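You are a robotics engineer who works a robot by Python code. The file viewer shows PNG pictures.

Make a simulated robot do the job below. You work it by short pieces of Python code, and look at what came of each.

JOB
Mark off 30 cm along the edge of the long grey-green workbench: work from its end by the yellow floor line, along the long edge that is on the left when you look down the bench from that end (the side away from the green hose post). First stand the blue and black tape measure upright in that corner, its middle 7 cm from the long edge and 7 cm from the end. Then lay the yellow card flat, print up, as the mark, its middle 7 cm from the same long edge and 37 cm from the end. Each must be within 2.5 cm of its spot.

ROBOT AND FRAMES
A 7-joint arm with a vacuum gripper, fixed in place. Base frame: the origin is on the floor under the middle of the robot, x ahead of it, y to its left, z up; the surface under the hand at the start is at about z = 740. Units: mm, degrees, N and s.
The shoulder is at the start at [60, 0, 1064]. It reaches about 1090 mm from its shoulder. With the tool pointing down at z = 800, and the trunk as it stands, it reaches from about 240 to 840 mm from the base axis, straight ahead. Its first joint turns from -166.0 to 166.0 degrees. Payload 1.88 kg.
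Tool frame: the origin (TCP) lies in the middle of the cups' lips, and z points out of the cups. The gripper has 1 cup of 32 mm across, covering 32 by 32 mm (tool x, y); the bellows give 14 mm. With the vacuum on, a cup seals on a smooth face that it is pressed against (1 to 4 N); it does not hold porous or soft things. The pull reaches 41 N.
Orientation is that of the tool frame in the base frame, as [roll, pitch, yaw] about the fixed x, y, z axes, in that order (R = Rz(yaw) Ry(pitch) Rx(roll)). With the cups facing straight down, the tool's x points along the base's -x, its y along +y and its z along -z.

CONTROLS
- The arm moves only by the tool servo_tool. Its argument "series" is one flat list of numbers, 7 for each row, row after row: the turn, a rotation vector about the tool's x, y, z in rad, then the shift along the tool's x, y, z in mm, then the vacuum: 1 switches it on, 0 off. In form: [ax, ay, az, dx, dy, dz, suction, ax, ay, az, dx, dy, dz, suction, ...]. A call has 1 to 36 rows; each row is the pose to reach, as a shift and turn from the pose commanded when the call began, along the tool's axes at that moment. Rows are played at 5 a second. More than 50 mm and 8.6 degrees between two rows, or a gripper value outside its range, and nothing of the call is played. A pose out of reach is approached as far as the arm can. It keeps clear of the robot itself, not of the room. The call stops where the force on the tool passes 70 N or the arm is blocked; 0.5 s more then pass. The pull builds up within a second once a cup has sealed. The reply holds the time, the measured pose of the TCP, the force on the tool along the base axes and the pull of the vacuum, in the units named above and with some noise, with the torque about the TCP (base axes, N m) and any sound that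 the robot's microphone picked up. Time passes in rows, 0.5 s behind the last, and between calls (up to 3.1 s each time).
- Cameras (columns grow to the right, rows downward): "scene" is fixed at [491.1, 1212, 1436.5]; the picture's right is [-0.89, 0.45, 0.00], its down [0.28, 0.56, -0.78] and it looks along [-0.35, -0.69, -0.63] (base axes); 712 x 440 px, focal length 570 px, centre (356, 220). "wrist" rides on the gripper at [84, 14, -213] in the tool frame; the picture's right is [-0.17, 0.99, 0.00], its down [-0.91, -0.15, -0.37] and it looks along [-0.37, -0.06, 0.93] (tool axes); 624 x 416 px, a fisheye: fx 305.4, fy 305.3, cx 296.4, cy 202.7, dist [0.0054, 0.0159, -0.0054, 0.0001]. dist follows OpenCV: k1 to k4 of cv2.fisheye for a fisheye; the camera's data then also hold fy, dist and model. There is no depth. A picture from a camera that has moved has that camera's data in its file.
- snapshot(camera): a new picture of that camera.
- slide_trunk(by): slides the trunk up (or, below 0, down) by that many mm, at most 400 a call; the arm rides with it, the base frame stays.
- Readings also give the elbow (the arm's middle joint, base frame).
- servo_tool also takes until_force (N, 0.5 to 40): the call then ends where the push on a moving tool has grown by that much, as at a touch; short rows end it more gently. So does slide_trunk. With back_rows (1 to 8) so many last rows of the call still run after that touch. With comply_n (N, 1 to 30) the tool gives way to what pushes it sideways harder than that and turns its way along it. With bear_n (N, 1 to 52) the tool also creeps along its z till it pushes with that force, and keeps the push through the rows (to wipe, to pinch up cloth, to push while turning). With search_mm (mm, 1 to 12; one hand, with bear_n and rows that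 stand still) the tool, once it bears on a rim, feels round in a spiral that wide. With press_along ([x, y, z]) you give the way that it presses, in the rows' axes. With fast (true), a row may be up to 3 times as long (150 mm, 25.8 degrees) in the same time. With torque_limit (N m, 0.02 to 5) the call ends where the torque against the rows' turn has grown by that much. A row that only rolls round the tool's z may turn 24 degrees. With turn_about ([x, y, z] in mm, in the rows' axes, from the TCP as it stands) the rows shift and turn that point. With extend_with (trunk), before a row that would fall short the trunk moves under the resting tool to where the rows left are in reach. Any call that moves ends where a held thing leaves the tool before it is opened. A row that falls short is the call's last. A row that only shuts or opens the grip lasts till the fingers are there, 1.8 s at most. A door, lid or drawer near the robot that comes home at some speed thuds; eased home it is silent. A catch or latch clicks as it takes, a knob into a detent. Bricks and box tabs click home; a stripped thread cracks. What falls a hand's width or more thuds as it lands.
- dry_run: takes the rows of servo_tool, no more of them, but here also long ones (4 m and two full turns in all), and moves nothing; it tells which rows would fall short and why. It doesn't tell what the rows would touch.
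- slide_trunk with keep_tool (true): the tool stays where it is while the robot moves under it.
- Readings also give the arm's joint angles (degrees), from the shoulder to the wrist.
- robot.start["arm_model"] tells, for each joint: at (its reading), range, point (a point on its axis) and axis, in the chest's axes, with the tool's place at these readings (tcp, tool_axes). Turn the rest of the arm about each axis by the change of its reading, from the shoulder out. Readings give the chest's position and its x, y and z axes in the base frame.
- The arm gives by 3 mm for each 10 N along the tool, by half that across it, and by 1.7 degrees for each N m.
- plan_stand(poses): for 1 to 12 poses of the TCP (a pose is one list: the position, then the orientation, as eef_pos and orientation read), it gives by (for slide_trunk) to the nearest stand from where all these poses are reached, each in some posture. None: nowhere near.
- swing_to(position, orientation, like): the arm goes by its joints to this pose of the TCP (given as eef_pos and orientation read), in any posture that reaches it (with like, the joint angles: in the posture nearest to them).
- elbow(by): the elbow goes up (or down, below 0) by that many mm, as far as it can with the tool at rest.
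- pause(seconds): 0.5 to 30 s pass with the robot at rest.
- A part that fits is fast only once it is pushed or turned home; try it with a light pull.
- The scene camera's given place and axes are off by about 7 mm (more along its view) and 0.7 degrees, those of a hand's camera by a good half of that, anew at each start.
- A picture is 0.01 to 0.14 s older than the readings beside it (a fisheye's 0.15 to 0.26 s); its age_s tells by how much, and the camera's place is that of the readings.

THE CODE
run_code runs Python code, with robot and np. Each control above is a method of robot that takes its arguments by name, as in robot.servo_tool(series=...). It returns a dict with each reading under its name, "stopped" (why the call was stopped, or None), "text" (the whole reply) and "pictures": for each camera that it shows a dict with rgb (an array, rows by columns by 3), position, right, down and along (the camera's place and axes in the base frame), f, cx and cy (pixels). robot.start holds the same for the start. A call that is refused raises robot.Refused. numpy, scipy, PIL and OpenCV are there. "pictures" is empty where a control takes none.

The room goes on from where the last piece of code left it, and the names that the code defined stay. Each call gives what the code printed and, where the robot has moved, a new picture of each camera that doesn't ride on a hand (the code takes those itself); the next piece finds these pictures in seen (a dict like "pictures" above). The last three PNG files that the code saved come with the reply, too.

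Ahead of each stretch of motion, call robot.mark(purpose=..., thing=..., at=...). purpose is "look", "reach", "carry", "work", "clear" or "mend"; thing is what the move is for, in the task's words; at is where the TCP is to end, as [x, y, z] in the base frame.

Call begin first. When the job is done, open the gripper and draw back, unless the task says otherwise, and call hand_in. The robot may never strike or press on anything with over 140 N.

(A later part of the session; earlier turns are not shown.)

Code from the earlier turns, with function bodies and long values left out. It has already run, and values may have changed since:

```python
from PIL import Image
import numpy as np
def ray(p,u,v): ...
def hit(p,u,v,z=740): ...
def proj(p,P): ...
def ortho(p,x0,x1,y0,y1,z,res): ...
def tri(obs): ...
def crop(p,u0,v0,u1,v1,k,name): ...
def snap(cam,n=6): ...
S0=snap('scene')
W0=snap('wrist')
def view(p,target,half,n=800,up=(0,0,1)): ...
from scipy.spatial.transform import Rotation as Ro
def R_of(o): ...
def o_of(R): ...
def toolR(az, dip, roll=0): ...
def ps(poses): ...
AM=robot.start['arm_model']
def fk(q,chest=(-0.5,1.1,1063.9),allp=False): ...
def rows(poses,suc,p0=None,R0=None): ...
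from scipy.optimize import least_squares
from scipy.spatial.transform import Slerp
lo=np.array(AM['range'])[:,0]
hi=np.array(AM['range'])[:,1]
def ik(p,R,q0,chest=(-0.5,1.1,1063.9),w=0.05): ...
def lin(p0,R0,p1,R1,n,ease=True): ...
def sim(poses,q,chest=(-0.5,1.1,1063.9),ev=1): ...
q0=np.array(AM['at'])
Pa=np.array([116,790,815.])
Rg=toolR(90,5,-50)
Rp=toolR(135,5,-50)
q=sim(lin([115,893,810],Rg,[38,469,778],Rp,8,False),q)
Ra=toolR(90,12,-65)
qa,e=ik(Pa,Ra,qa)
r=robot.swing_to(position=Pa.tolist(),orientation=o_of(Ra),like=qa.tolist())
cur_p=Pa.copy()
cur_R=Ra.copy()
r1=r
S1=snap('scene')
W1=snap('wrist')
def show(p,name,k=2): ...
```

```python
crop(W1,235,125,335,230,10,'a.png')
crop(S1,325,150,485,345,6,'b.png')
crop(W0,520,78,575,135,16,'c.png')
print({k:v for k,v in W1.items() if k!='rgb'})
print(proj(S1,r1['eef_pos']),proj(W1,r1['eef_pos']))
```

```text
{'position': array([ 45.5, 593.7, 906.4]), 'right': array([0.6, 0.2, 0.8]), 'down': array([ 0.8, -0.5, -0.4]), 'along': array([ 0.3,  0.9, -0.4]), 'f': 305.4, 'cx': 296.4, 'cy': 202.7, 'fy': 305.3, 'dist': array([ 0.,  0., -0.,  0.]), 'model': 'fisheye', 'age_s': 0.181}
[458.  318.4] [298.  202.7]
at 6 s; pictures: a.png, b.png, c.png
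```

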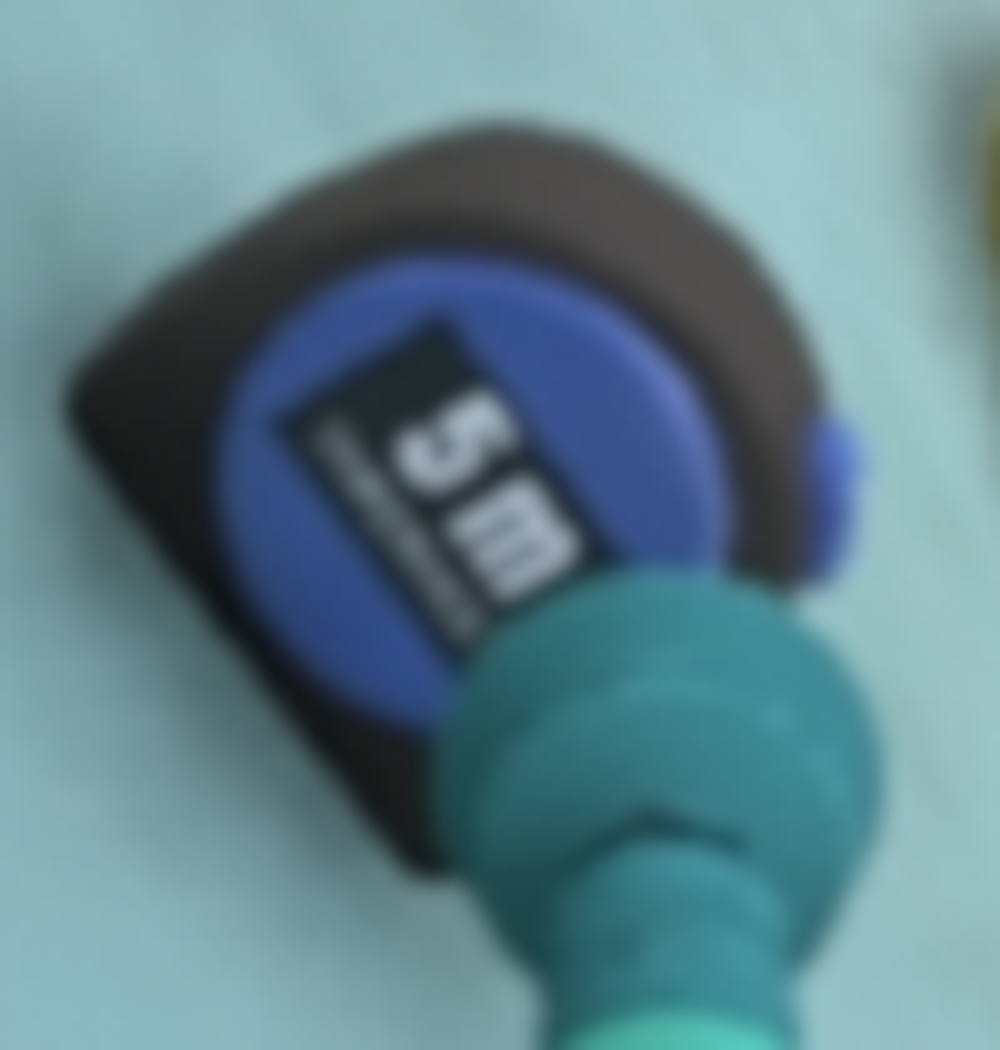

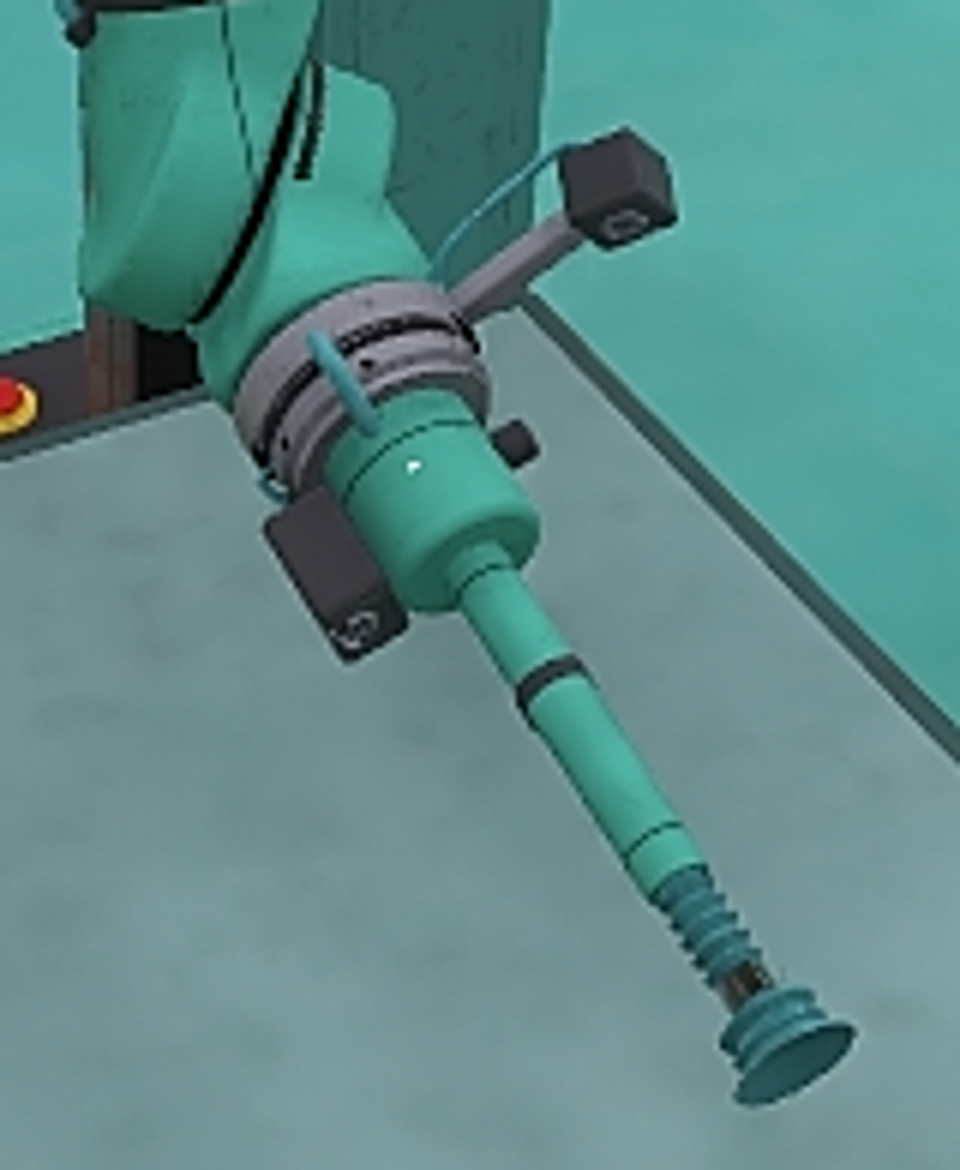

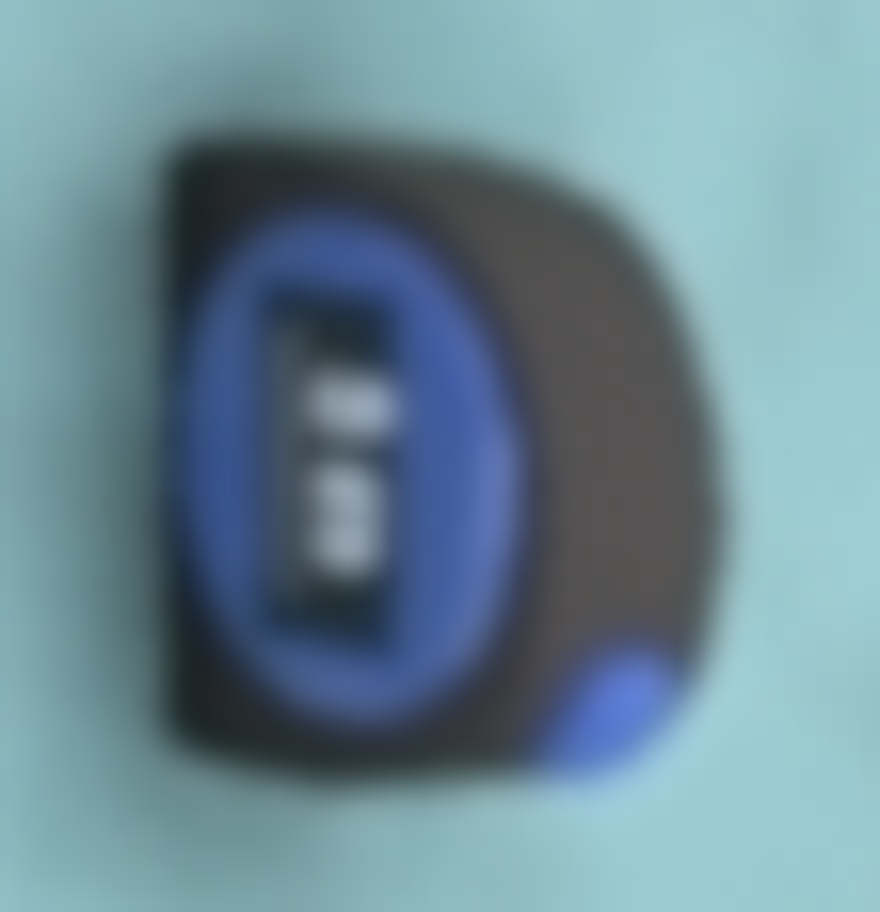

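```python
from scipy.ndimage import map_coordinates,gaussian_filter1d
def edge_pts(p,A,B,nrm,n=20,span=25,z=740):
    # walks outward across the dark rim; returns inner and outer boundary pixels
    inn=[];out=[]
    img=p['rgb'].astype(float)
    for t in np.linspace(0,1,n):
        c=np.array(A)+(np.array(B)-np.array(A))*t
        s=np.arange(-span,span,0.25);P=np.c_[c[0]+s*nrm[0],c[1]+s*nrm[1],np.full_like(s,z)]
        uv=proj(p,P)
        if uv[:,0].min()<0 or uv[:,1].min()<0 or uv[:,0].max()>img.shape[1]-1 or uv[:,1].max()>img.shape[0]-1: continue
        g=map_coordinates(img[...,1],[uv[:,1],uv[:,0]],order=3);d=gaussian_filter1d(g,4,order=1)
        i=np.argmin(d)
        if i+10>=len(d): continue
        j=i+np.argmax(d[i:i+70])
        inn.append(uv[i]);out.append((uv[j],s[j]-s[i],d[j]))
    return np.array(inn),out
E={}
E['S0L']=edge_pts(S0,(-25,470),(-25,980),(-1,0));E['S0E']=edge_pts(S0,(380,432),(700,424),(0,-1))
E['W0L']=edge_pts(W0,(-45,440),(-45,1020),(-1,0),span=16);E['W0E']=edge_pts(W0,(-20,413),(180,413),(0,-1),span=16)
E['W1L']=edge_pts(W1,(-43,680),(-43,1000),(-1,0))
for k,(i,o) in E.items(): print(k,len(i),np.array([a[1] for a in o]))
print([hit(W1,*a[0]) for a in E['W1L'][1]][::4])
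crop(W0,315,250,375,320,12,'a.png');crop(S0,155,265,255,335,10,'b.png')
```

```text
S0L 20 [9.  9.  9.  9.2 9.2 8.8 9.2 9.8 9.8 9.2 9.2 9.5 9.2 9.2 9.  9.2 9.5 9.2
 9.8 9.5]
S0E 20 [8.5 8.2 7.5 7.5 8.2 8.2 8.2 8.  8.2 7.8 7.5 7.5 8.  7.8 7.8 7.8 8.2 7.8
 8.8 7.8]
W0L 20 [12.2 12.2 12.5 12.2 12.  12.5 12.  12.2 12.5 12.2 12.5 12.8 12.5 12.8
 12.2 12.5 12.  13.2 12.2 12.2]
W0E 20 [13.2 13.  13.2 13.  13.2 13.5 13.2 13.5 14.  13.  12.8 13.5 13.5 13.5
 13.5 13.8 13.2 12.8 13.  13.8]
W1L 19 [10.8 11.2 10.5 11.2 10.8 10.8 11.  10.8 10.8 10.8 11.2 13.  13.5 13.5
 13.8 17.2 14.8  6.2  3. ]
[array([-49.2, 696.8, 740. ]), array([-49.2, 764.2, 740. ]), array([-49.2, 831.6, 740. ]), array([-52.2, 899. , 740. ]), array([-64.7, 966.4, 740. ])]
at 6 s; pictures: a.png, b.png
```

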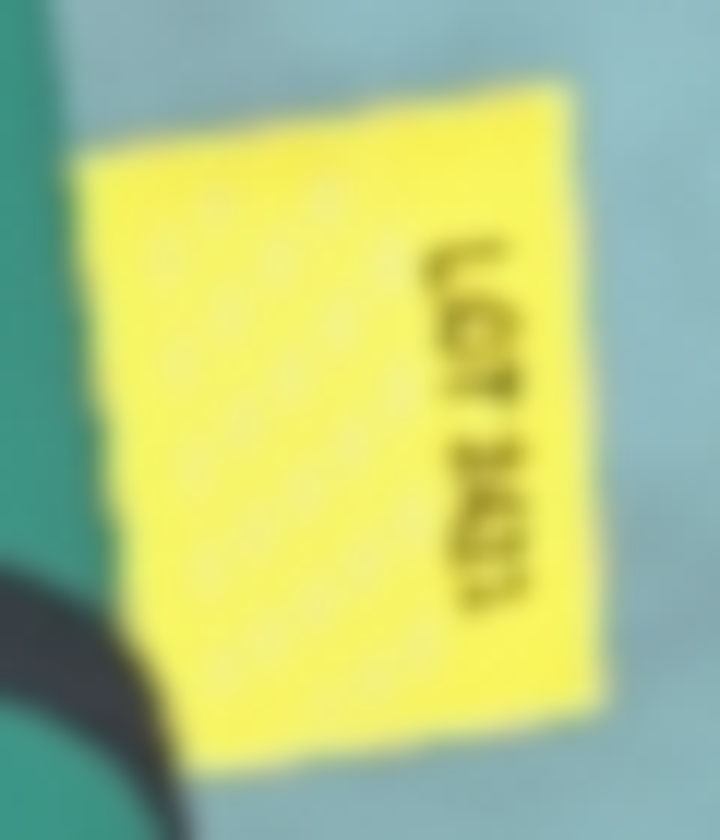

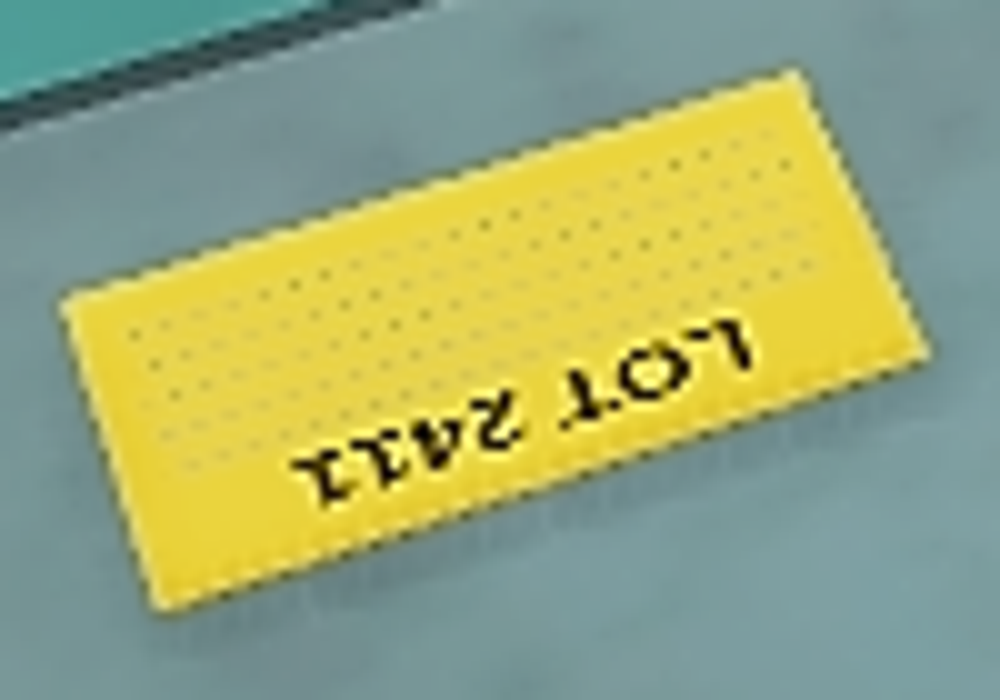

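```python
def adj(p,d):
    M=np.stack([p['right'],p['down'],p['along']],1);q=dict(p)
    q['position']=np.array(p['position'])+M@d[:3];M2=M@Ro.from_rotvec(np.radians(d[3:6])).as_matrix()
    q['right'],q['down'],q['along']=M2.T;return q
PTS={'ltl':[('W1',278.5,156.3),('W0',544.4,96.1)],'lbl':[('W1',262.0,166.3),('W0',535.9,95.3)],
 'btn':[('W1',318,174),('W0',557.9,122),('S0',489.9,396.2)],
 'disc':[('W1',281.5,174.0),('W0',541.0,106.7)]}
FLAT={'c1':[('W0',362.3,255.8),('S0',247.7,300)],'c2':[('W0',365.2,308.7),('S0',170.3,326.2)],'c3':[('S0',160.2,294.7)],'c4':[('S0',234.3,271.2)]}
KN=[('S0',np.array(robot.start['eef_pos']),345.6,116.8),('S0',np.array(r1['eef_pos']),457.3,326.8),
    ('W0',W0['position']+229.4*W0['along'],300.2,202.5)]
CAM={'S0':S0,'W0':W0,'W1':W1}
def cams(x):
    c={}
    for i,(k,p) in enumerate(CAM.items()):
        c[k]=adj(p,x[:6]) if k[0]=='S' else adj(p,x[6:12]+x[-6*len(CAM):].reshape(-1,6)[i])
    return c
def res(x):
    c=cams(x);zb,ex,ey,th=x[12:16];th=np.radians(th);out=[]
    out+=list(x[:3]/[6,6,10])+list(x[3:6]/0.6)+list(x[6:9]/[3,3,5])+list(x[9:12]/0.35)+[(zb-740)/5]
    out+=list((x[-6*len(CAM):].reshape(-1,6)/[.7,.7,.7,.15,.15,.15]).ravel())
    i=16
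    for k,o in PTS.items():
        for cn,u,v in o: out+=list((proj(c[cn],x[i:i+3])-[u,v])/(1.5 if k=='btn' else .7))
        i+=3
    for k,o in FLAT.items():
        for cn,u,v in o: out+=list((proj(c[cn],np.r_[x[i:i+2],zb+.5])-[u,v])/.7)
        i+=2
    for cn,P,u,v in KN: out+=list((proj(c[cn],P)-[u,v])/.8)
    for k,(inn,o) in E.items():
        n=np.array([np.cos(th),np.sin(th)]) if k[-1]=='L' else np.array([-np.sin(th),np.cos(th)])
        for uv in inn[::2]: out.append((hit(c[k[:-1]],*uv,zb)[:2]-[ex,ey])@n/2.)
    return np.array(out)
def solve():
    x0=np.r_[np.zeros(12),740,-37,422,0]
    for k,o in PTS.items(): x0=np.r_[x0,tri([(CAM[c],u,v) for c,u,v in o])[0]]
    for k,o in FLAT.items(): x0=np.r_[x0,hit(CAM[o[0][0]],*o[0][1:])[:2]]
    x0=np.r_[x0,np.zeros(6*len(CAM))]
    s=least_squares(res,x0);x=s.x;sd=np.sqrt(np.diag(np.linalg.inv(s.jac.T@s.jac)))
    with np.printoptions(precision=2):
        print(s.cost,'scene',x[:6],'wrist',x[6:12],'\nbench',x[12:16],sd[12:16])
    i=16
    for k in PTS: print(k,x[i:i+3],sd[i:i+3]);i+=3
    for k in FLAT: print(k,x[i:i+2],sd[i:i+2]);i+=2
    return x
X=solve();C=cams(X)
zb=X[12]
for k,(inn,o) in E.items(): print(k,np.median([hit(C[k[:-1]],*a[0],zb) for a in o[:10]],0))
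print('base edge W1',hit(C['W1'],241.3,165.5,zb+1),hit(C['W1'],275,211.5,zb+1))
print('base edge W0',hit(C['W0'],529.6,88,zb+1),hit(C['W0'],529.8,123,zb+1))
print('base edge S',hit(C['S0'],484.5,434.8,zb+1),hit(C['S0'],523,416.5,zb+1))
```

```text
61.88942948944327 scene [ 5.08 -4.19  1.02  0.49 -0.3  -0.26] wrist [-3.65 -3.11 11.48 -0.92  0.17 -0.37] 
bench [745.49 -27.23 415.55   0.4 ] [1.78 1.69 1.76 0.19]
ltl [ 97.2 879.1 782. ] [1.7 5.9 3.3]
lbl [ 97.2 878.4 761. ] [1.8 6.4 4. ]
btn [138.1 896.5 799.9] [1.7 2.2 2. ]
disc [115.4 881.2 772.1] [2.  6.  3.6]
c1 [355.5 541.6] [1.5 1.6]
c2 [483.5 542.2] [1.9 1.8]
c3 [483.7 465.6] [2.  2.5]
c4 [355.7 465.2] [1.8 2.5]
S0L [-38.3 577.5 745.5]
S0E [452.2 411.5 745.5]
W0L [-40.2 568.1 745.5]
W0E [ 36.3 403.4 745.5]
W1L [-38.  767.1 745.5]
base edge W1 [ 83.7 871.2 746.5] [143.2 868.1 746.5]
base edge W0 [ 85.8 875.9 746.5] [148.7 877.3 746.5]
base edge S [149.7 915.4 746.5] [ 86.3 916.3 746.5]
at 6 s; pictures: none, as the robot has not moved
```

```python
rr=res(X);print(rr[:13]);print(rr[13:31]);print(rr[31:49]);print(rr[49:61]);print(rr[61:67]);print(rr[67:])
for k,(inn,o) in E.items(): print(k,np.array([hit(C[k[:-1]],*a,zb)[0 if k[-1]=='L' else 1] for a in inn]))
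```

```text
[ 0.8 -0.7  0.1  0.8 -0.5 -0.4 -1.2 -1.   2.3 -2.6  0.5 -1.1  1.1]
[-0.  -0.   0.  -0.  -0.  -0.   0.1 -0.1  0.1  0.3  0.4 -0.3 -0.4 -0.2
  0.2 -1.5 -0.2 -0.1]
[-0.2 -0.4 -0.3  0.8  0.   0.   0.  -0.1  0.  -0.8 -0.4  0.1 -0.7  0.3
  0.1  0.2  0.1 -0.3]
[ 0.2  0.4  0.2 -0.3  0.  -0.6 -0.4 -0.   0.  -0.  -0.  -0. ]
[ 1.   0.3  0.1  0.3 -0.1  0. ]
[-0.6 -0.6 -0.3 -0.2 -0.   0.   0.2  0.3  0.5  0.6  1.1  0.5  0.5  0.3
  0.1 -0.3  0.  -0.5 -0.4 -0.7 -0.2 -0.  -0.2 -0.1  0.1  0.2  0.3  0.3
  0.1  0.3  0.2  0.2  0.1 -0.1  0.3 -0.4 -0.2 -0.2 -0.2 -0.4 -0.2  0.2
  0.6  1.1  1.4  1.9  2.1  2.5 -2.1 -8.3]
S0L [-28.8 -28.6 -29.1 -28.9 -28.9 -29.2 -29.  -29.  -29.1 -29.4 -29.4 -29.2
 -29.5 -29.5 -29.5 -29.6 -29.6 -29.9 -29.7 -29.7]
S0E [420.6 420.4 419.6 419.7 419.9 419.7 419.7 419.5 419.5 419.3 419.  419.3
 419.8 419.4 419.1 418.6 419.4 418.9 419.2 419. ]
W0L [-27.9 -27.9 -27.9 -28.3 -28.6 -28.3 -28.8 -29.  -28.8 -29.3 -29.  -29.
 -29.3 -29.5 -29.7 -30.  -30.4 -30.  -30.4 -30.4]
W0E [416.1 415.9 416.2 415.8 416.1 416.2 416.  416.3 416.9 416.  415.5 416.3
 416.2 416.  416.3 416.6 416.4 416.  416.1 416.6]
W1L [-29.7 -28.9 -29.1 -28.3 -28.4 -28.1 -27.6 -27.5 -27.2 -26.9 -26.4 -26.1
 -26.2 -25.9 -25.6 -25.3 -35.1 -44.2 -47.7]
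at 6 s; pictures: none, as the robot has not moved
```

```python
E['W1L']=(E['W1L'][0][:15],E['W1L'][1][:15])
X=solve();C=cams(X)
zb=X[12]
for k,(inn,o) in E.items(): print(k,np.median([hit(C[k[:-1]],*a[0],zb) for a in o[:10]],0))
print('base edge W1',hit(C['W1'],241.3,165.5,zb+1),hit(C['W1'],275,211.5,zb+1))
print('base edge W0',hit(C['W0'],529.6,88,zb+1),hit(C['W0'],529.8,123,zb+1))
print('base edge S',hit(C['S0'],484.5,434.8,zb+1),hit(C['S0'],523,416.5,zb+1))
print(res(X))
print(proj(C['S0'],C['W1']['position']),proj(C['S0'],W1['position']))
```

```text
4.396854195965539 scene [ 0.66 -2.96  0.44  0.56  0.04 -0.24] wrist [-1.89  0.29  7.39 -0.03 -0.11 -0.04] 
bench [740.94 -34.66 415.85  -0.11] [1.83 1.83 1.78 0.2 ]
ltl [ 95.9 882.  783.3] [1.7 6.  3.3]
lbl [ 95.7 881.4 761.9] [1.7 6.5 4. ]
btn [137.8 898.4 801.6] [1.7 2.2 2. ]
disc [114.1 883.4 773.6] [1.9 6.1 3.5]
c1 [353.7 539.3] [1.5 1.7]
c2 [482.  538.9] [1.9 1.9]
c3 [482.  461.2] [2.  2.6]
c4 [353.3 460.9] [1.9 2.6]
S0L [-43.8 574.4 740.9]
S0E [450.1 406.9 740.9]
W0L [-46.8 571.9 740.9]
W0E [ 30.1 402.5 740.9]
W1L [-44.3 771.8 740.9]
base edge W1 [ 82.9 883.4 741.9] [145.4 879.8 741.9]
base edge W0 [ 84.8 883.9 741.9] [148.7 883.8 741.9]
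base edge S [147.7 914.4 741.9] [ 83.8 915.5 741.9]
[ 0.1 -0.5  0.   0.9  0.1 -0.4 -0.6  0.1  1.5 -0.1 -0.3 -0.1  0.2  0.
 -0.   0.  -0.   0.  -0.  -0.3 -0.1  0.2  0.2 -0.3 -0.1  0.1  0.2  0.
 -0.3  0.2  0.  -0.1 -0.2 -0.1  0.4  0.1  0.2  0.1 -0.3  0.1 -0.2 -0.3
  0.2  0.   0.   0.1  0.3  0.2 -0.5 -0.6  0.3  0.4  0.7 -0.4 -0.3 -0.1
  0.4 -0.  -0.  -0.  -0.   0.1  0.3 -0.5 -0.2 -0.2 -0.1 -0.  -0.1  0.1
  0.1  0.1  0.   0.1  0.1  0.1  0.2  0.5  0.1  0.2  0.1  0.1 -0.2  0.3
 -0.1  0.1  0.  -0.4 -0.2 -0.3 -0.2 -0.   0.1  0.1  0.1 -0.   0.2  0.1
  0.1 -0.  -0.1  0.3 -0.5 -0.2 -0.2 -0.2 -0.4  0.1  0.   0.   0.1  0.
  0.1 -0.1 -0.2]
[431.7 193.9] [430.8 189.4]
at 6 s; pictures: none, as the robot has not moved
```

```python
def go(poses,suc,**kw):
    global cur_p,cur_R
    r=robot.servo_tool(series=rows(poses,suc),**kw);print(r['text'])
    if r['stopped']: cur_p=np.array(r['eef_pos']);cur_R=R_of(r['orientation'])
    else: cur_p=np.array(poses[-1][0],float);cur_R=poses[-1][1]
    return r
def bez(ctrl,R0,R1,n,r0=0,r1=1):
    from math import comb
    ctrl=np.array(ctrl,float);m=len(ctrl)-1
    s=np.arange(1,n+1)/n;s=s*s*(3-2*s)
    sl=Slerp([0,1],Ro.from_matrix([R0,R1]))
    return [(sum(comb(m,k)*t**k*(1-t)**(m-k)*ctrl[k] for k in range(m+1)),sl(np.clip((t-r0)/(r1-r0),0,1)).as_matrix()) for t in s]
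Rg=toolR(90,6,-65)
robot.mark(purpose='reach',thing='blue and black tape measure',at=[114,884,777])
r2=go(bez([cur_p,[114,825,783],[113.5,866,778]],cur_R,Rg,7),0)
S2=snap('scene');W2=snap('wrist');W2=snap('wrist')
crop(S2,340,180,560,440,5,'a.png');crop(W2,220,130,370,280,7,'b.png')
```

```text
time_s: 7.7
eef_pos: [112.6, 867.3, 778.3]
orientation: [96.6, -25.2, 177.1]
wrist_force: [-0.7, 0.8, -0.4]
moment: [-0.02, -0.01, -0.03]
pull: 0.1
joint angles: [-84.6, 49.4, 49.6, 51.2, 10.8, -63.8, 135.8]
elbow: [92.4, 338.3, 1122.0]
joints allow a turn about the tool's z of: [30.0, -300.0]
trunk travel left (down, up): [-507.0, 83.0]
chest position: [0.6, 2.7, 1063.6]
chest axes: [[1.0, 0.0, 0.0003], [0.0, 1.0, -0.0017], [-0.0003, 0.0017, 1.0]]
at 8 s; pictures: scene, a.png, b.png
```

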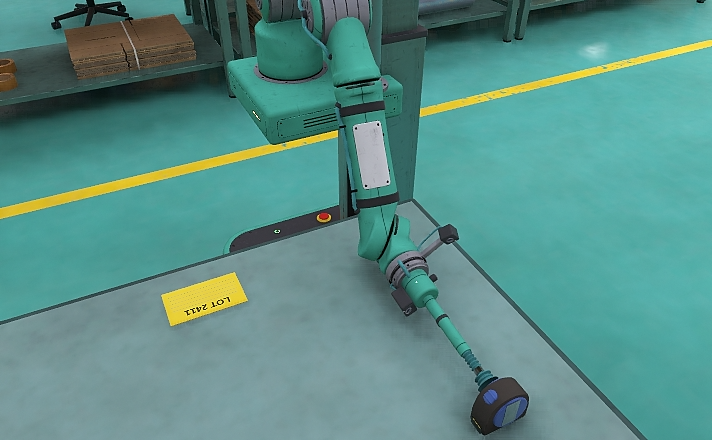

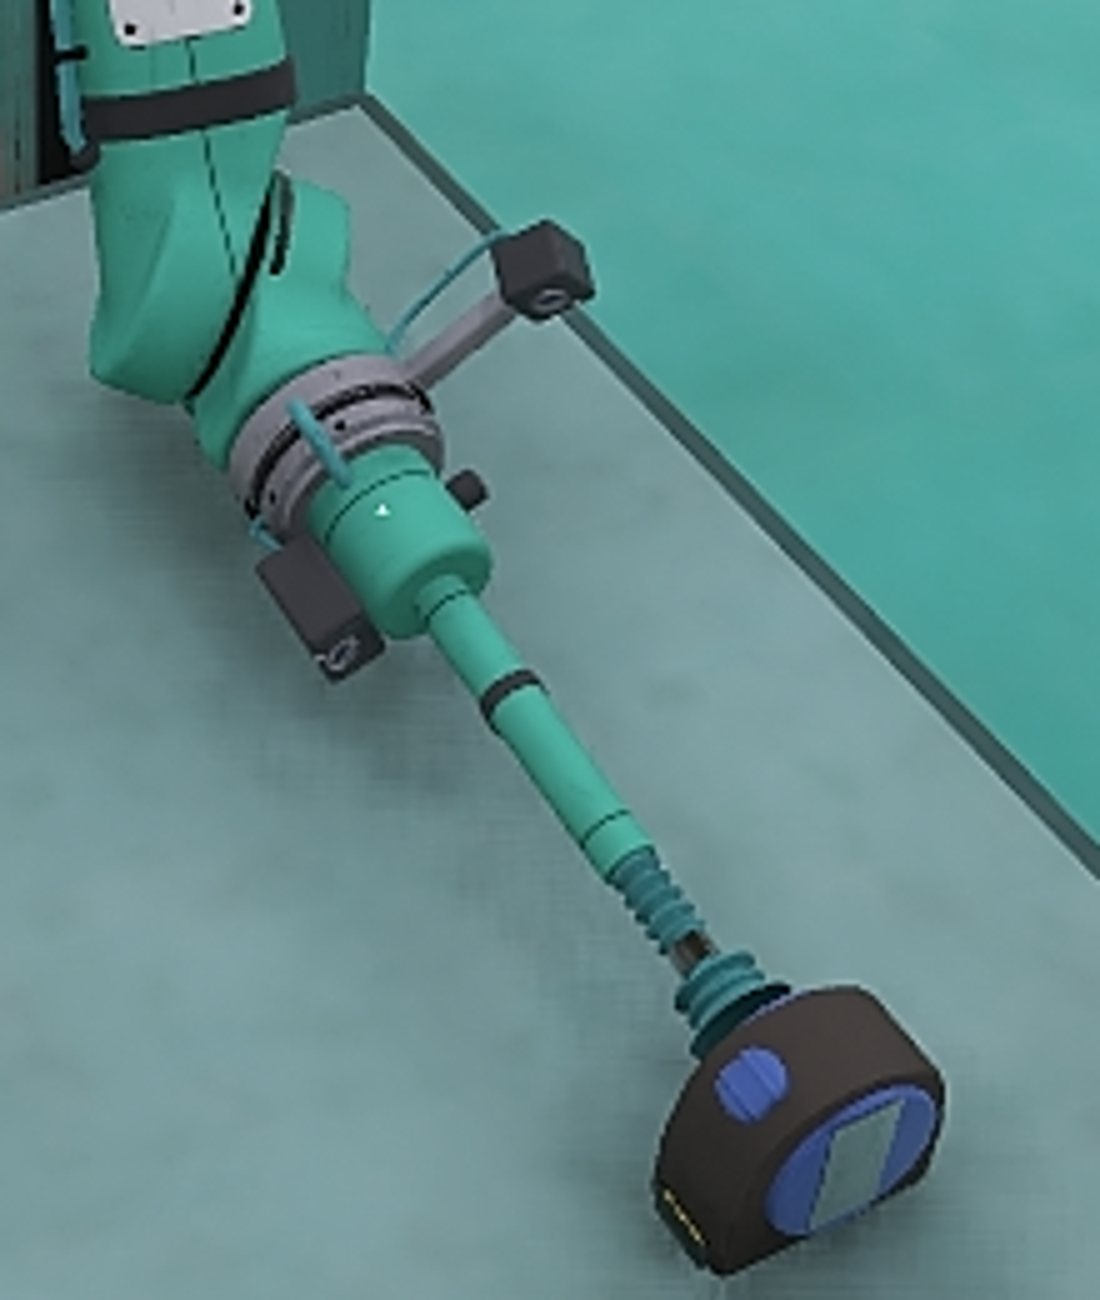

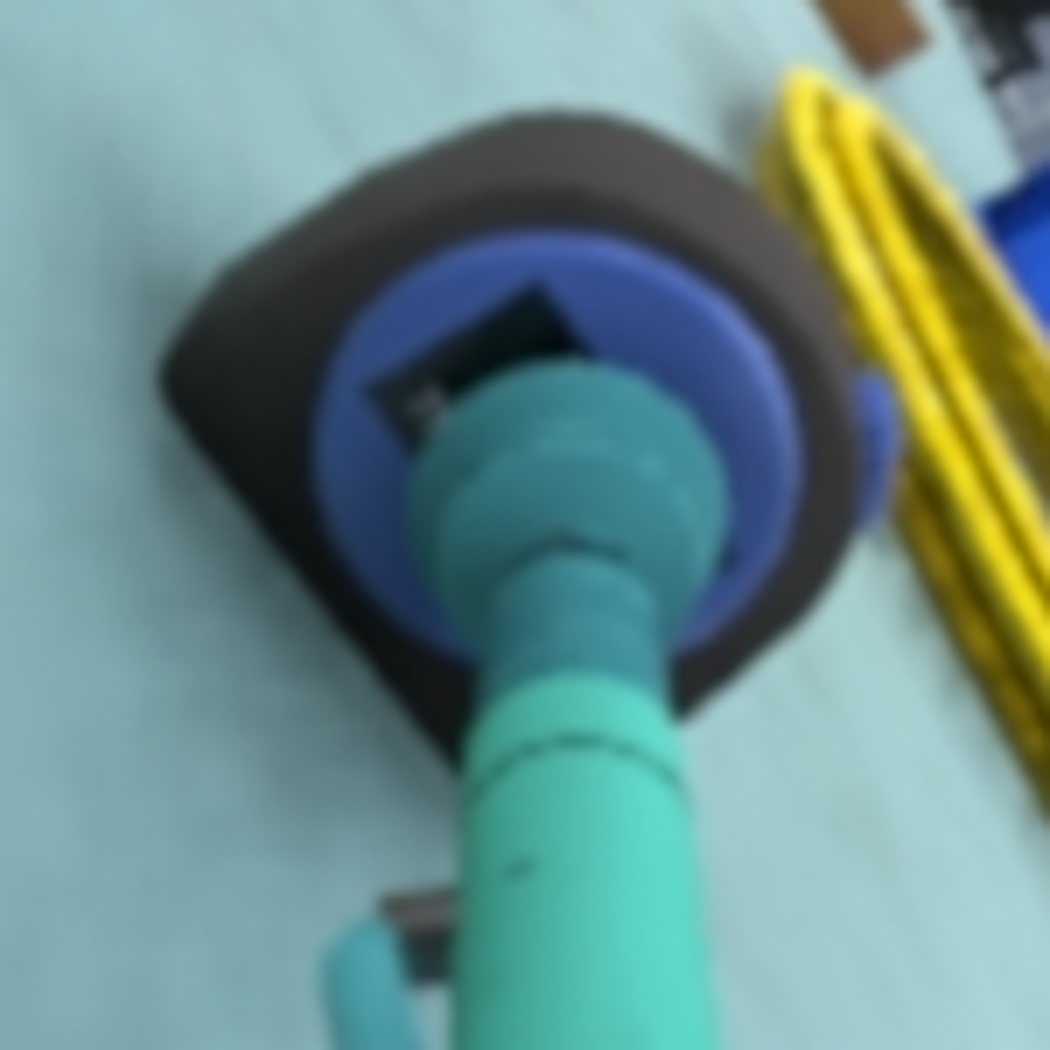

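```python
CAM['W2']=W2
f=lambda X_,Y_:(220+X_/7-.5,130+Y_/7-.5)
PTS['ltl'].append(('W2',*f(536,283)));PTS['lbl'].append(('W2',*f(362,388)));PTS['disc'].append(('W2',*f(556,460)))
X=solve();C=cams(X)
print(W2['position']+229.4*W2['along'])
```

```text
5.033642049861692 scene [ 0.92 -2.93  0.85  0.56  0.02 -0.23] wrist [-1.83  0.21  7.8  -0.04 -0.1  -0.05] 
bench [740.95 -34.47 415.78  -0.11] [1.81 1.78 1.77 0.19]
ltl [ 95.6 879.  785.4] [1.5 4.9 2.2]
lbl [ 95.6 880.9 762.3] [1.6 5.6 2.9]
btn [137.9 898.3 801.8] [1.7 2.2 1.9]
disc [113.9 881.  775.1] [1.8 5.  2.4]
c1 [353.6 539.3] [1.5 1.7]
c2 [481.9 538.8] [1.9 1.8]
c3 [482.  461.1] [2.  2.6]
c4 [353.2 460.9] [1.9 2.5]
[114.7 867.6 776.8]
at 8 s; pictures: none, as the robot has not moved
```

```python
robot.mark(purpose='reach',thing='blue and black tape measure',at=[114,885,776.5])
P=lin(cur_p,cur_R,[114,885,776.5],Rg,7)
r3=go(P+[P[-1]],1)
S3=snap('scene');W3=snap('wrist')
crop(S3,440,330,550,440,8,'a.png');crop(W3,220,130,370,280,7,'b.png')
```

```text
time_s: 9.6
eef_pos: [115.7, 883.6, 779.4]
orientation: [96.3, -25.1, 177.3]
wrist_force: [0.2, -0.1, 2.0]
moment: [0.12, 0.02, 0.0]
pull: 40.9
joint angles: [-84.6, 52.4, 47.2, 48.4, 9.9, -61.3, 135.3]
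elbow: [93.0, 347.9, 1112.6]
joints allow a turn about the tool's z of: [30.0, -300.0]
trunk travel left (down, up): [-507.0, 83.0]
chest position: [-1.1, -1.8, 1064.7]
chest axes: [[1.0, 0.0, 0.0004], [0.0, 1.0, 0.0003], [-0.0004, -0.0003, 1.0]]
at 10 s; pictures: scene, a.png, b.png
```

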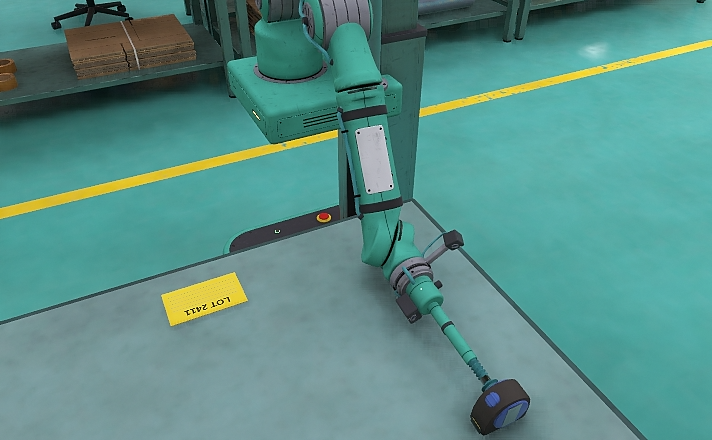

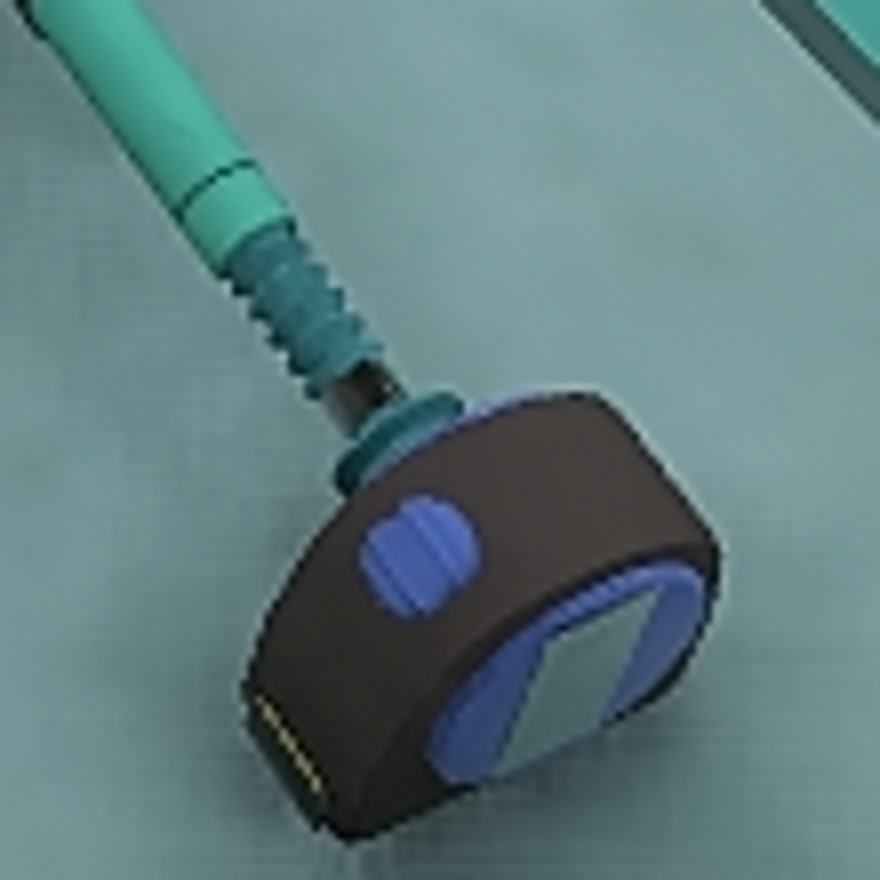

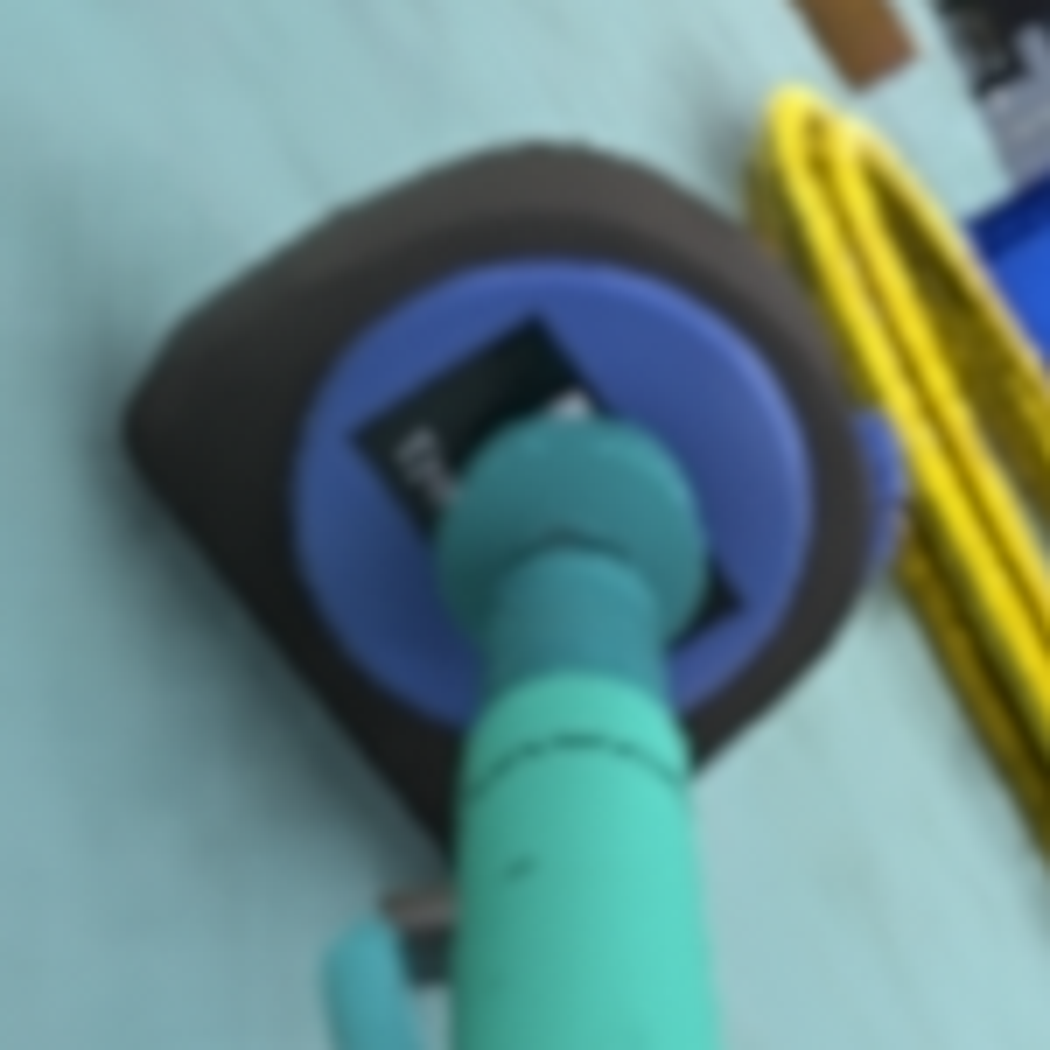

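```python
Rp=toolR(135,0,-75)
T1=np.array([23,473,778.]);Pp=T1-16*Rp[:,2]
carry=bez([cur_p,[114,880,850],[85,650,850],[Pp[0],Pp[1]+5,850],[Pp[0],Pp[1],792]],cur_R,Rp,22,0.08,0.92)
print(robot.dry_run(series=rows(carry+[(Pp,Rp),(Pp-30*Rp[:,2],Rp)],1))['text'])
q=sim(carry,np.array(r3['joint angles']),ev=2)
print(max(np.linalg.norm(a[0]-b[0]) for a,b in zip(carry,carry[1:])))
```

```text
every row is in reach
[114.  884.8 778.3] [-84.7  52.6  47.   48.3   9.7 -60.9 135. ] 0.0 wrist [114.  580.5 810.2] elb [  92.1  344.8 1113.2]
[113.6 880.7 790.3] [-84.7  50.   47.9  50.2   9.7 -61.1 135. ] 0.0 wrist [113.5 576.3 822.2] elb [  91.7  341.3 1125.8]
[111.1 861.5 808.2] [-83.3  45.   50.4  54.4   5.8 -64.1 137.8] 0.0 wrist [125.6 557.2 837. ] elb [  99.   331.4 1147.1]
[104.7 817.3 825.2] [-80.1  37.9  54.7  61.1  -1.3 -71.5 142.5] 0.0 wrist [149.6 515.5 848. ] elb [ 114.5  313.2 1173.1]
[ 93.4 748.1 837. ] [-75.9  29.8  60.   69.8  -8.  -82.  146.1] 0.0 wrist [173.4 453.2 853.5] elb [ 132.1  287.8 1198.1]
[ 78.2 664.6 841.8] [-70.5  22.9  65.   78.5 -15.2 -93.1 147.6] 0.0 wrist [194.7 381.8 852.4] elb [ 152.2  260.8 1214.9]
[ 61.9 583.5 839.3] [ -64.2   19.3   68.7   84.8  -24.  -102.2  146.7] 0.0 wrist [213.2 317.6 845.2] elb [ 175.2  238.4 1219.5]
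[ 48.  520.1 830.3] [ -58.2   19.1   70.8   87.2  -34.1 -107.2  144.1] 0.0 wrist [229.6 273.8 832.9] elb [ 198.7  223.5 1212.9]
[ 38.9 481.6 817. ] [ -54.    21.4   71.7   85.9  -43.2 -108.9  141.8] 0.0 wrist [244.6 255.  817.6] elb [ 217.4  216.9 1199.2]
[ 35.1 465.4 802.9] [ -52.4   24.    72.1   83.7  -47.4 -109.4  140.4] 0.0 wrist [251.4 249.  802.8] elb [ 226.9  216.6 1185.2]
[ 34.3 461.8 793.4] [ -52.1   25.6   72.6   82.6  -47.6 -109.5  139.6] 0.0 wrist [250.7 245.5 793.3] elb [ 229.6  217.8 1176.2]
[ 34.3 461.7 792. ] [ -52.1   25.8   72.6   82.4  -47.6 -109.6  139.5] 0.0 wrist [250.7 245.3 791.9] elb [ 229.9  218.1 1174.9]
43.31788750684381
at 10 s; pictures: scene
```

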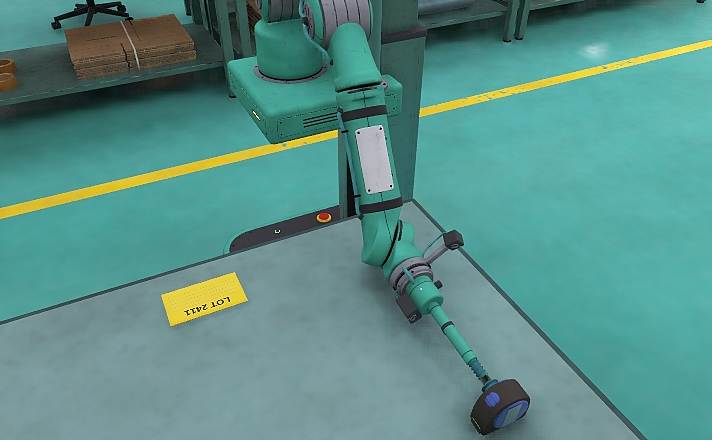

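```python
robot.mark(purpose='carry',thing='blue and black tape measure',at=Pp.tolist())
r4=go(carry,1)
S4=snap('scene');W4=snap('wrist');W4=snap('wrist')
crop(S4,230,110,460,270,5,'a.png');show(W4,'b.png')
```

```text
time_s: 15.0
eef_pos: [33.3, 461.8, 790.9]
orientation: [89.9, -15.0, -135.1]
wrist_force: [1.1, 0.5, -2.2]
moment: [-0.02, -0.01, -0.04]
pull: 41.2
joint angles: [-52.3, 25.4, 73.0, 82.6, -47.2, -109.7, 139.4]
elbow: [228.6, 216.6, 1171.5]
joints allow a turn about the tool's z of: [40.0, -320.0]
trunk travel left (down, up): [-507.0, 83.0]
chest position: [2.8, -0.0, 1062.7]
chest axes: [[1.0, 0.0, -0.0013], [0.0, 1.0, 0.0001], [0.0013, -0.0001, 1.0]]
at 15 s; pictures: scene, a.png, b.png
```

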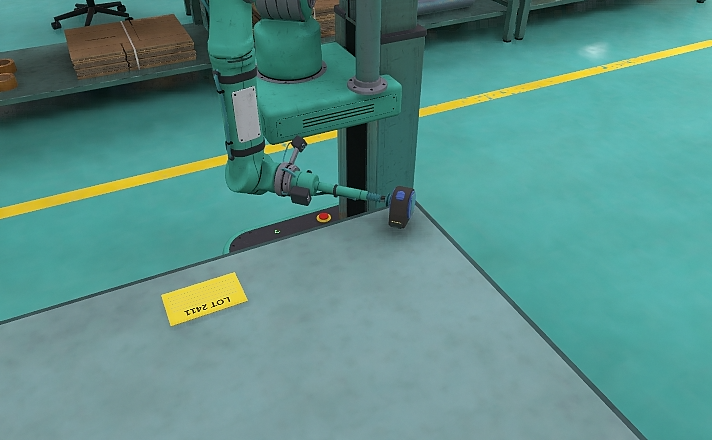

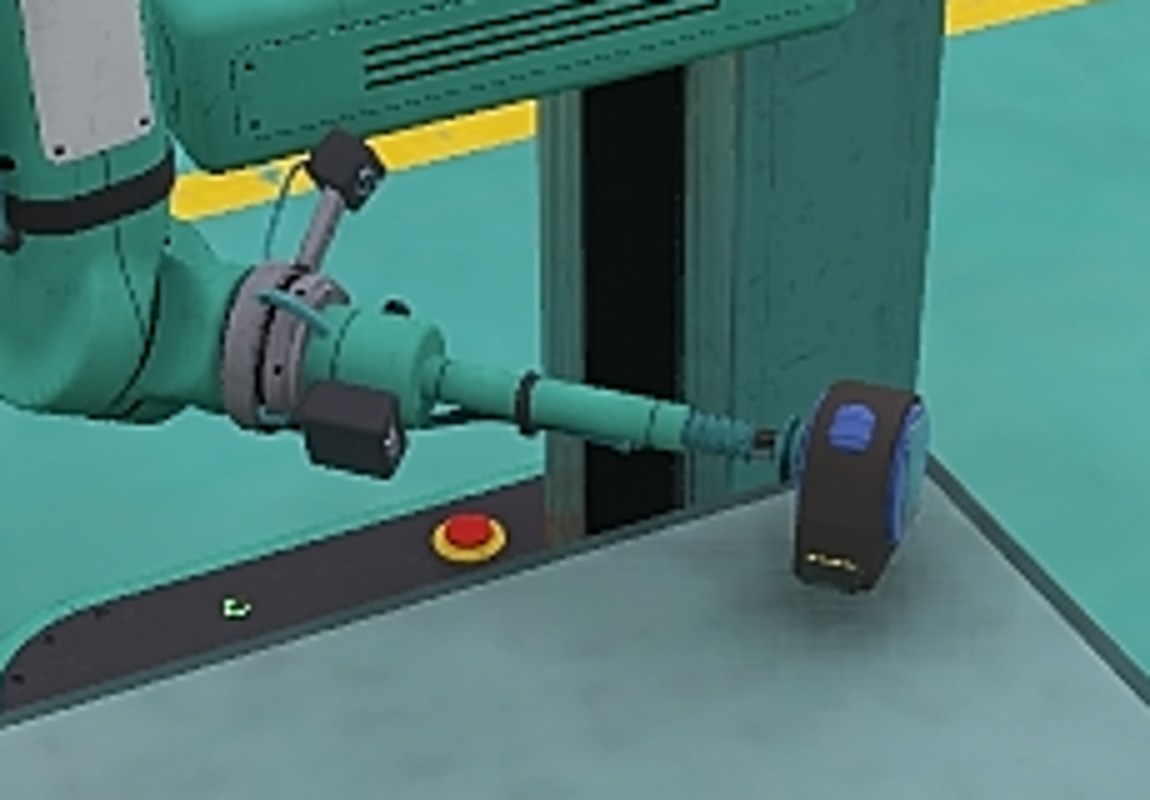

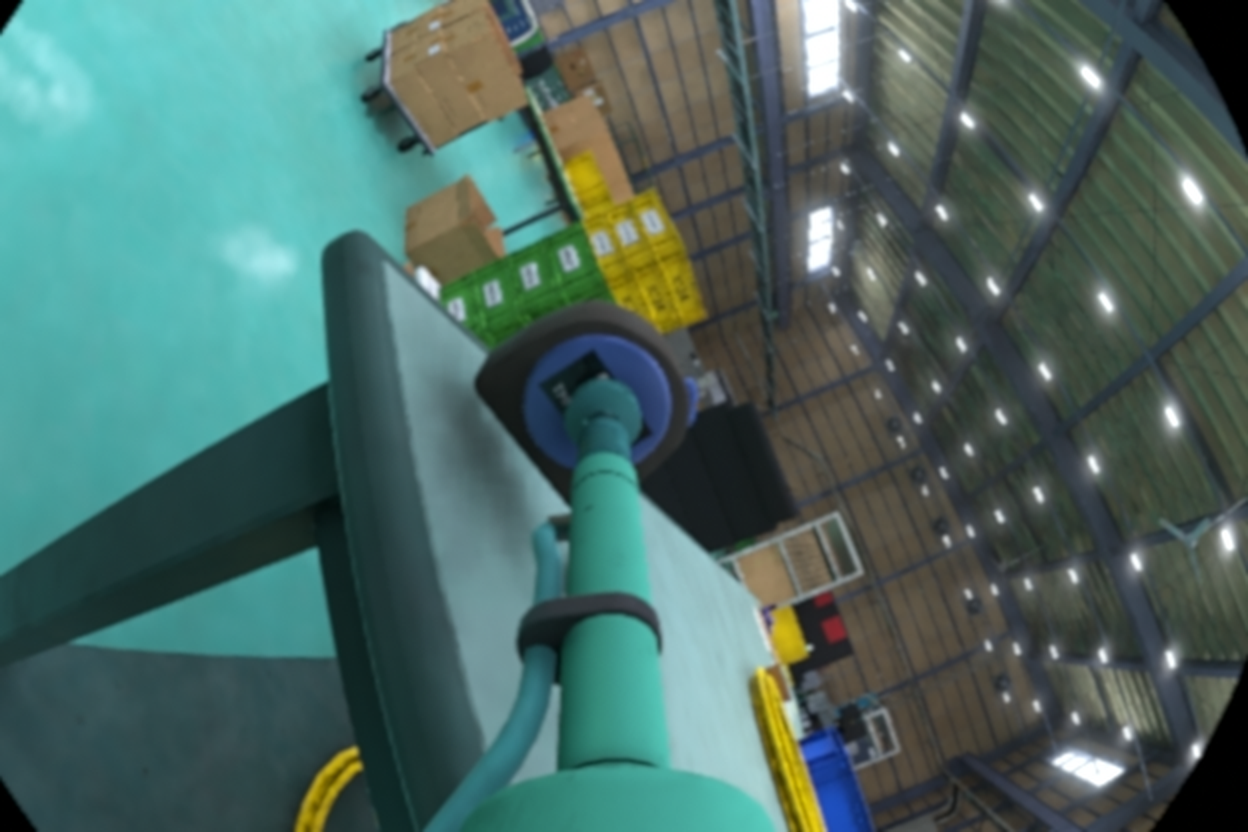

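```python
cS=lambda p:adj(p,X[:6]);cW=lambda p:adj(p,X[6:12])
b,e=tri([(cS(S4),399.9,195.1),(cW(W4),344,201)]);print(b,e,'centre',b-23*np.array([.707,.707,0]))
print('inner corner',tri([(cW(W4),191.5,130),(cW(W0),249.5,36)]))
robot.mark(purpose='carry',thing='blue and black tape measure',at=[33.5,461,776])
r5=go(lin(cur_p,cur_R,[33.5,461,774],Rp,8,False),1,until_force=2.5)
S5=snap('scene');W5=snap('wrist');W5=snap('wrist')
crop(S5,340,160,450,260,9,'a.png');crop(W5,150,100,380,320,5,'b.png')
```

```text
[ 37.7 487.9 822.2] [np.float64(1.3551683495131581), np.float64(1.3561966581623486)] centre [ 21.5 471.6 822.2]
inner corner (array([-34.7, 417.5, 738.5]), [np.float64(0.8220959652987931), np.float64(0.821363412548177)])
time_s: 16.9
eef_pos: [32.7, 460.8, 781.0]
orientation: [89.9, -15.0, -135.1]
wrist_force: [0.1, -0.4, -0.6]
moment: [-0.03, 0.01, -0.02]
pull: 40.8
joint angles: [-52.4, 27.4, 73.1, 81.2, -47.1, -109.8, 138.8]
elbow: [230.2, 220.1, 1165.9]
joints allow a turn about the tool's z of: [40.0, -320.0]
trunk travel left (down, up): [-507.0, 83.0]
chest position: [2.8, 0.1, 1062.6]
chest axes: [[1.0, 0.0, -0.0013], [0.0, 1.0, 0.0], [0.0013, 0.0, 1.0]]
stopped in row 7: the force on the tool changed by as much as was asked; the commanded pose now lies on the row's line, as far along as the tool got
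at 17 s; pictures: scene, a.png, b.png
```

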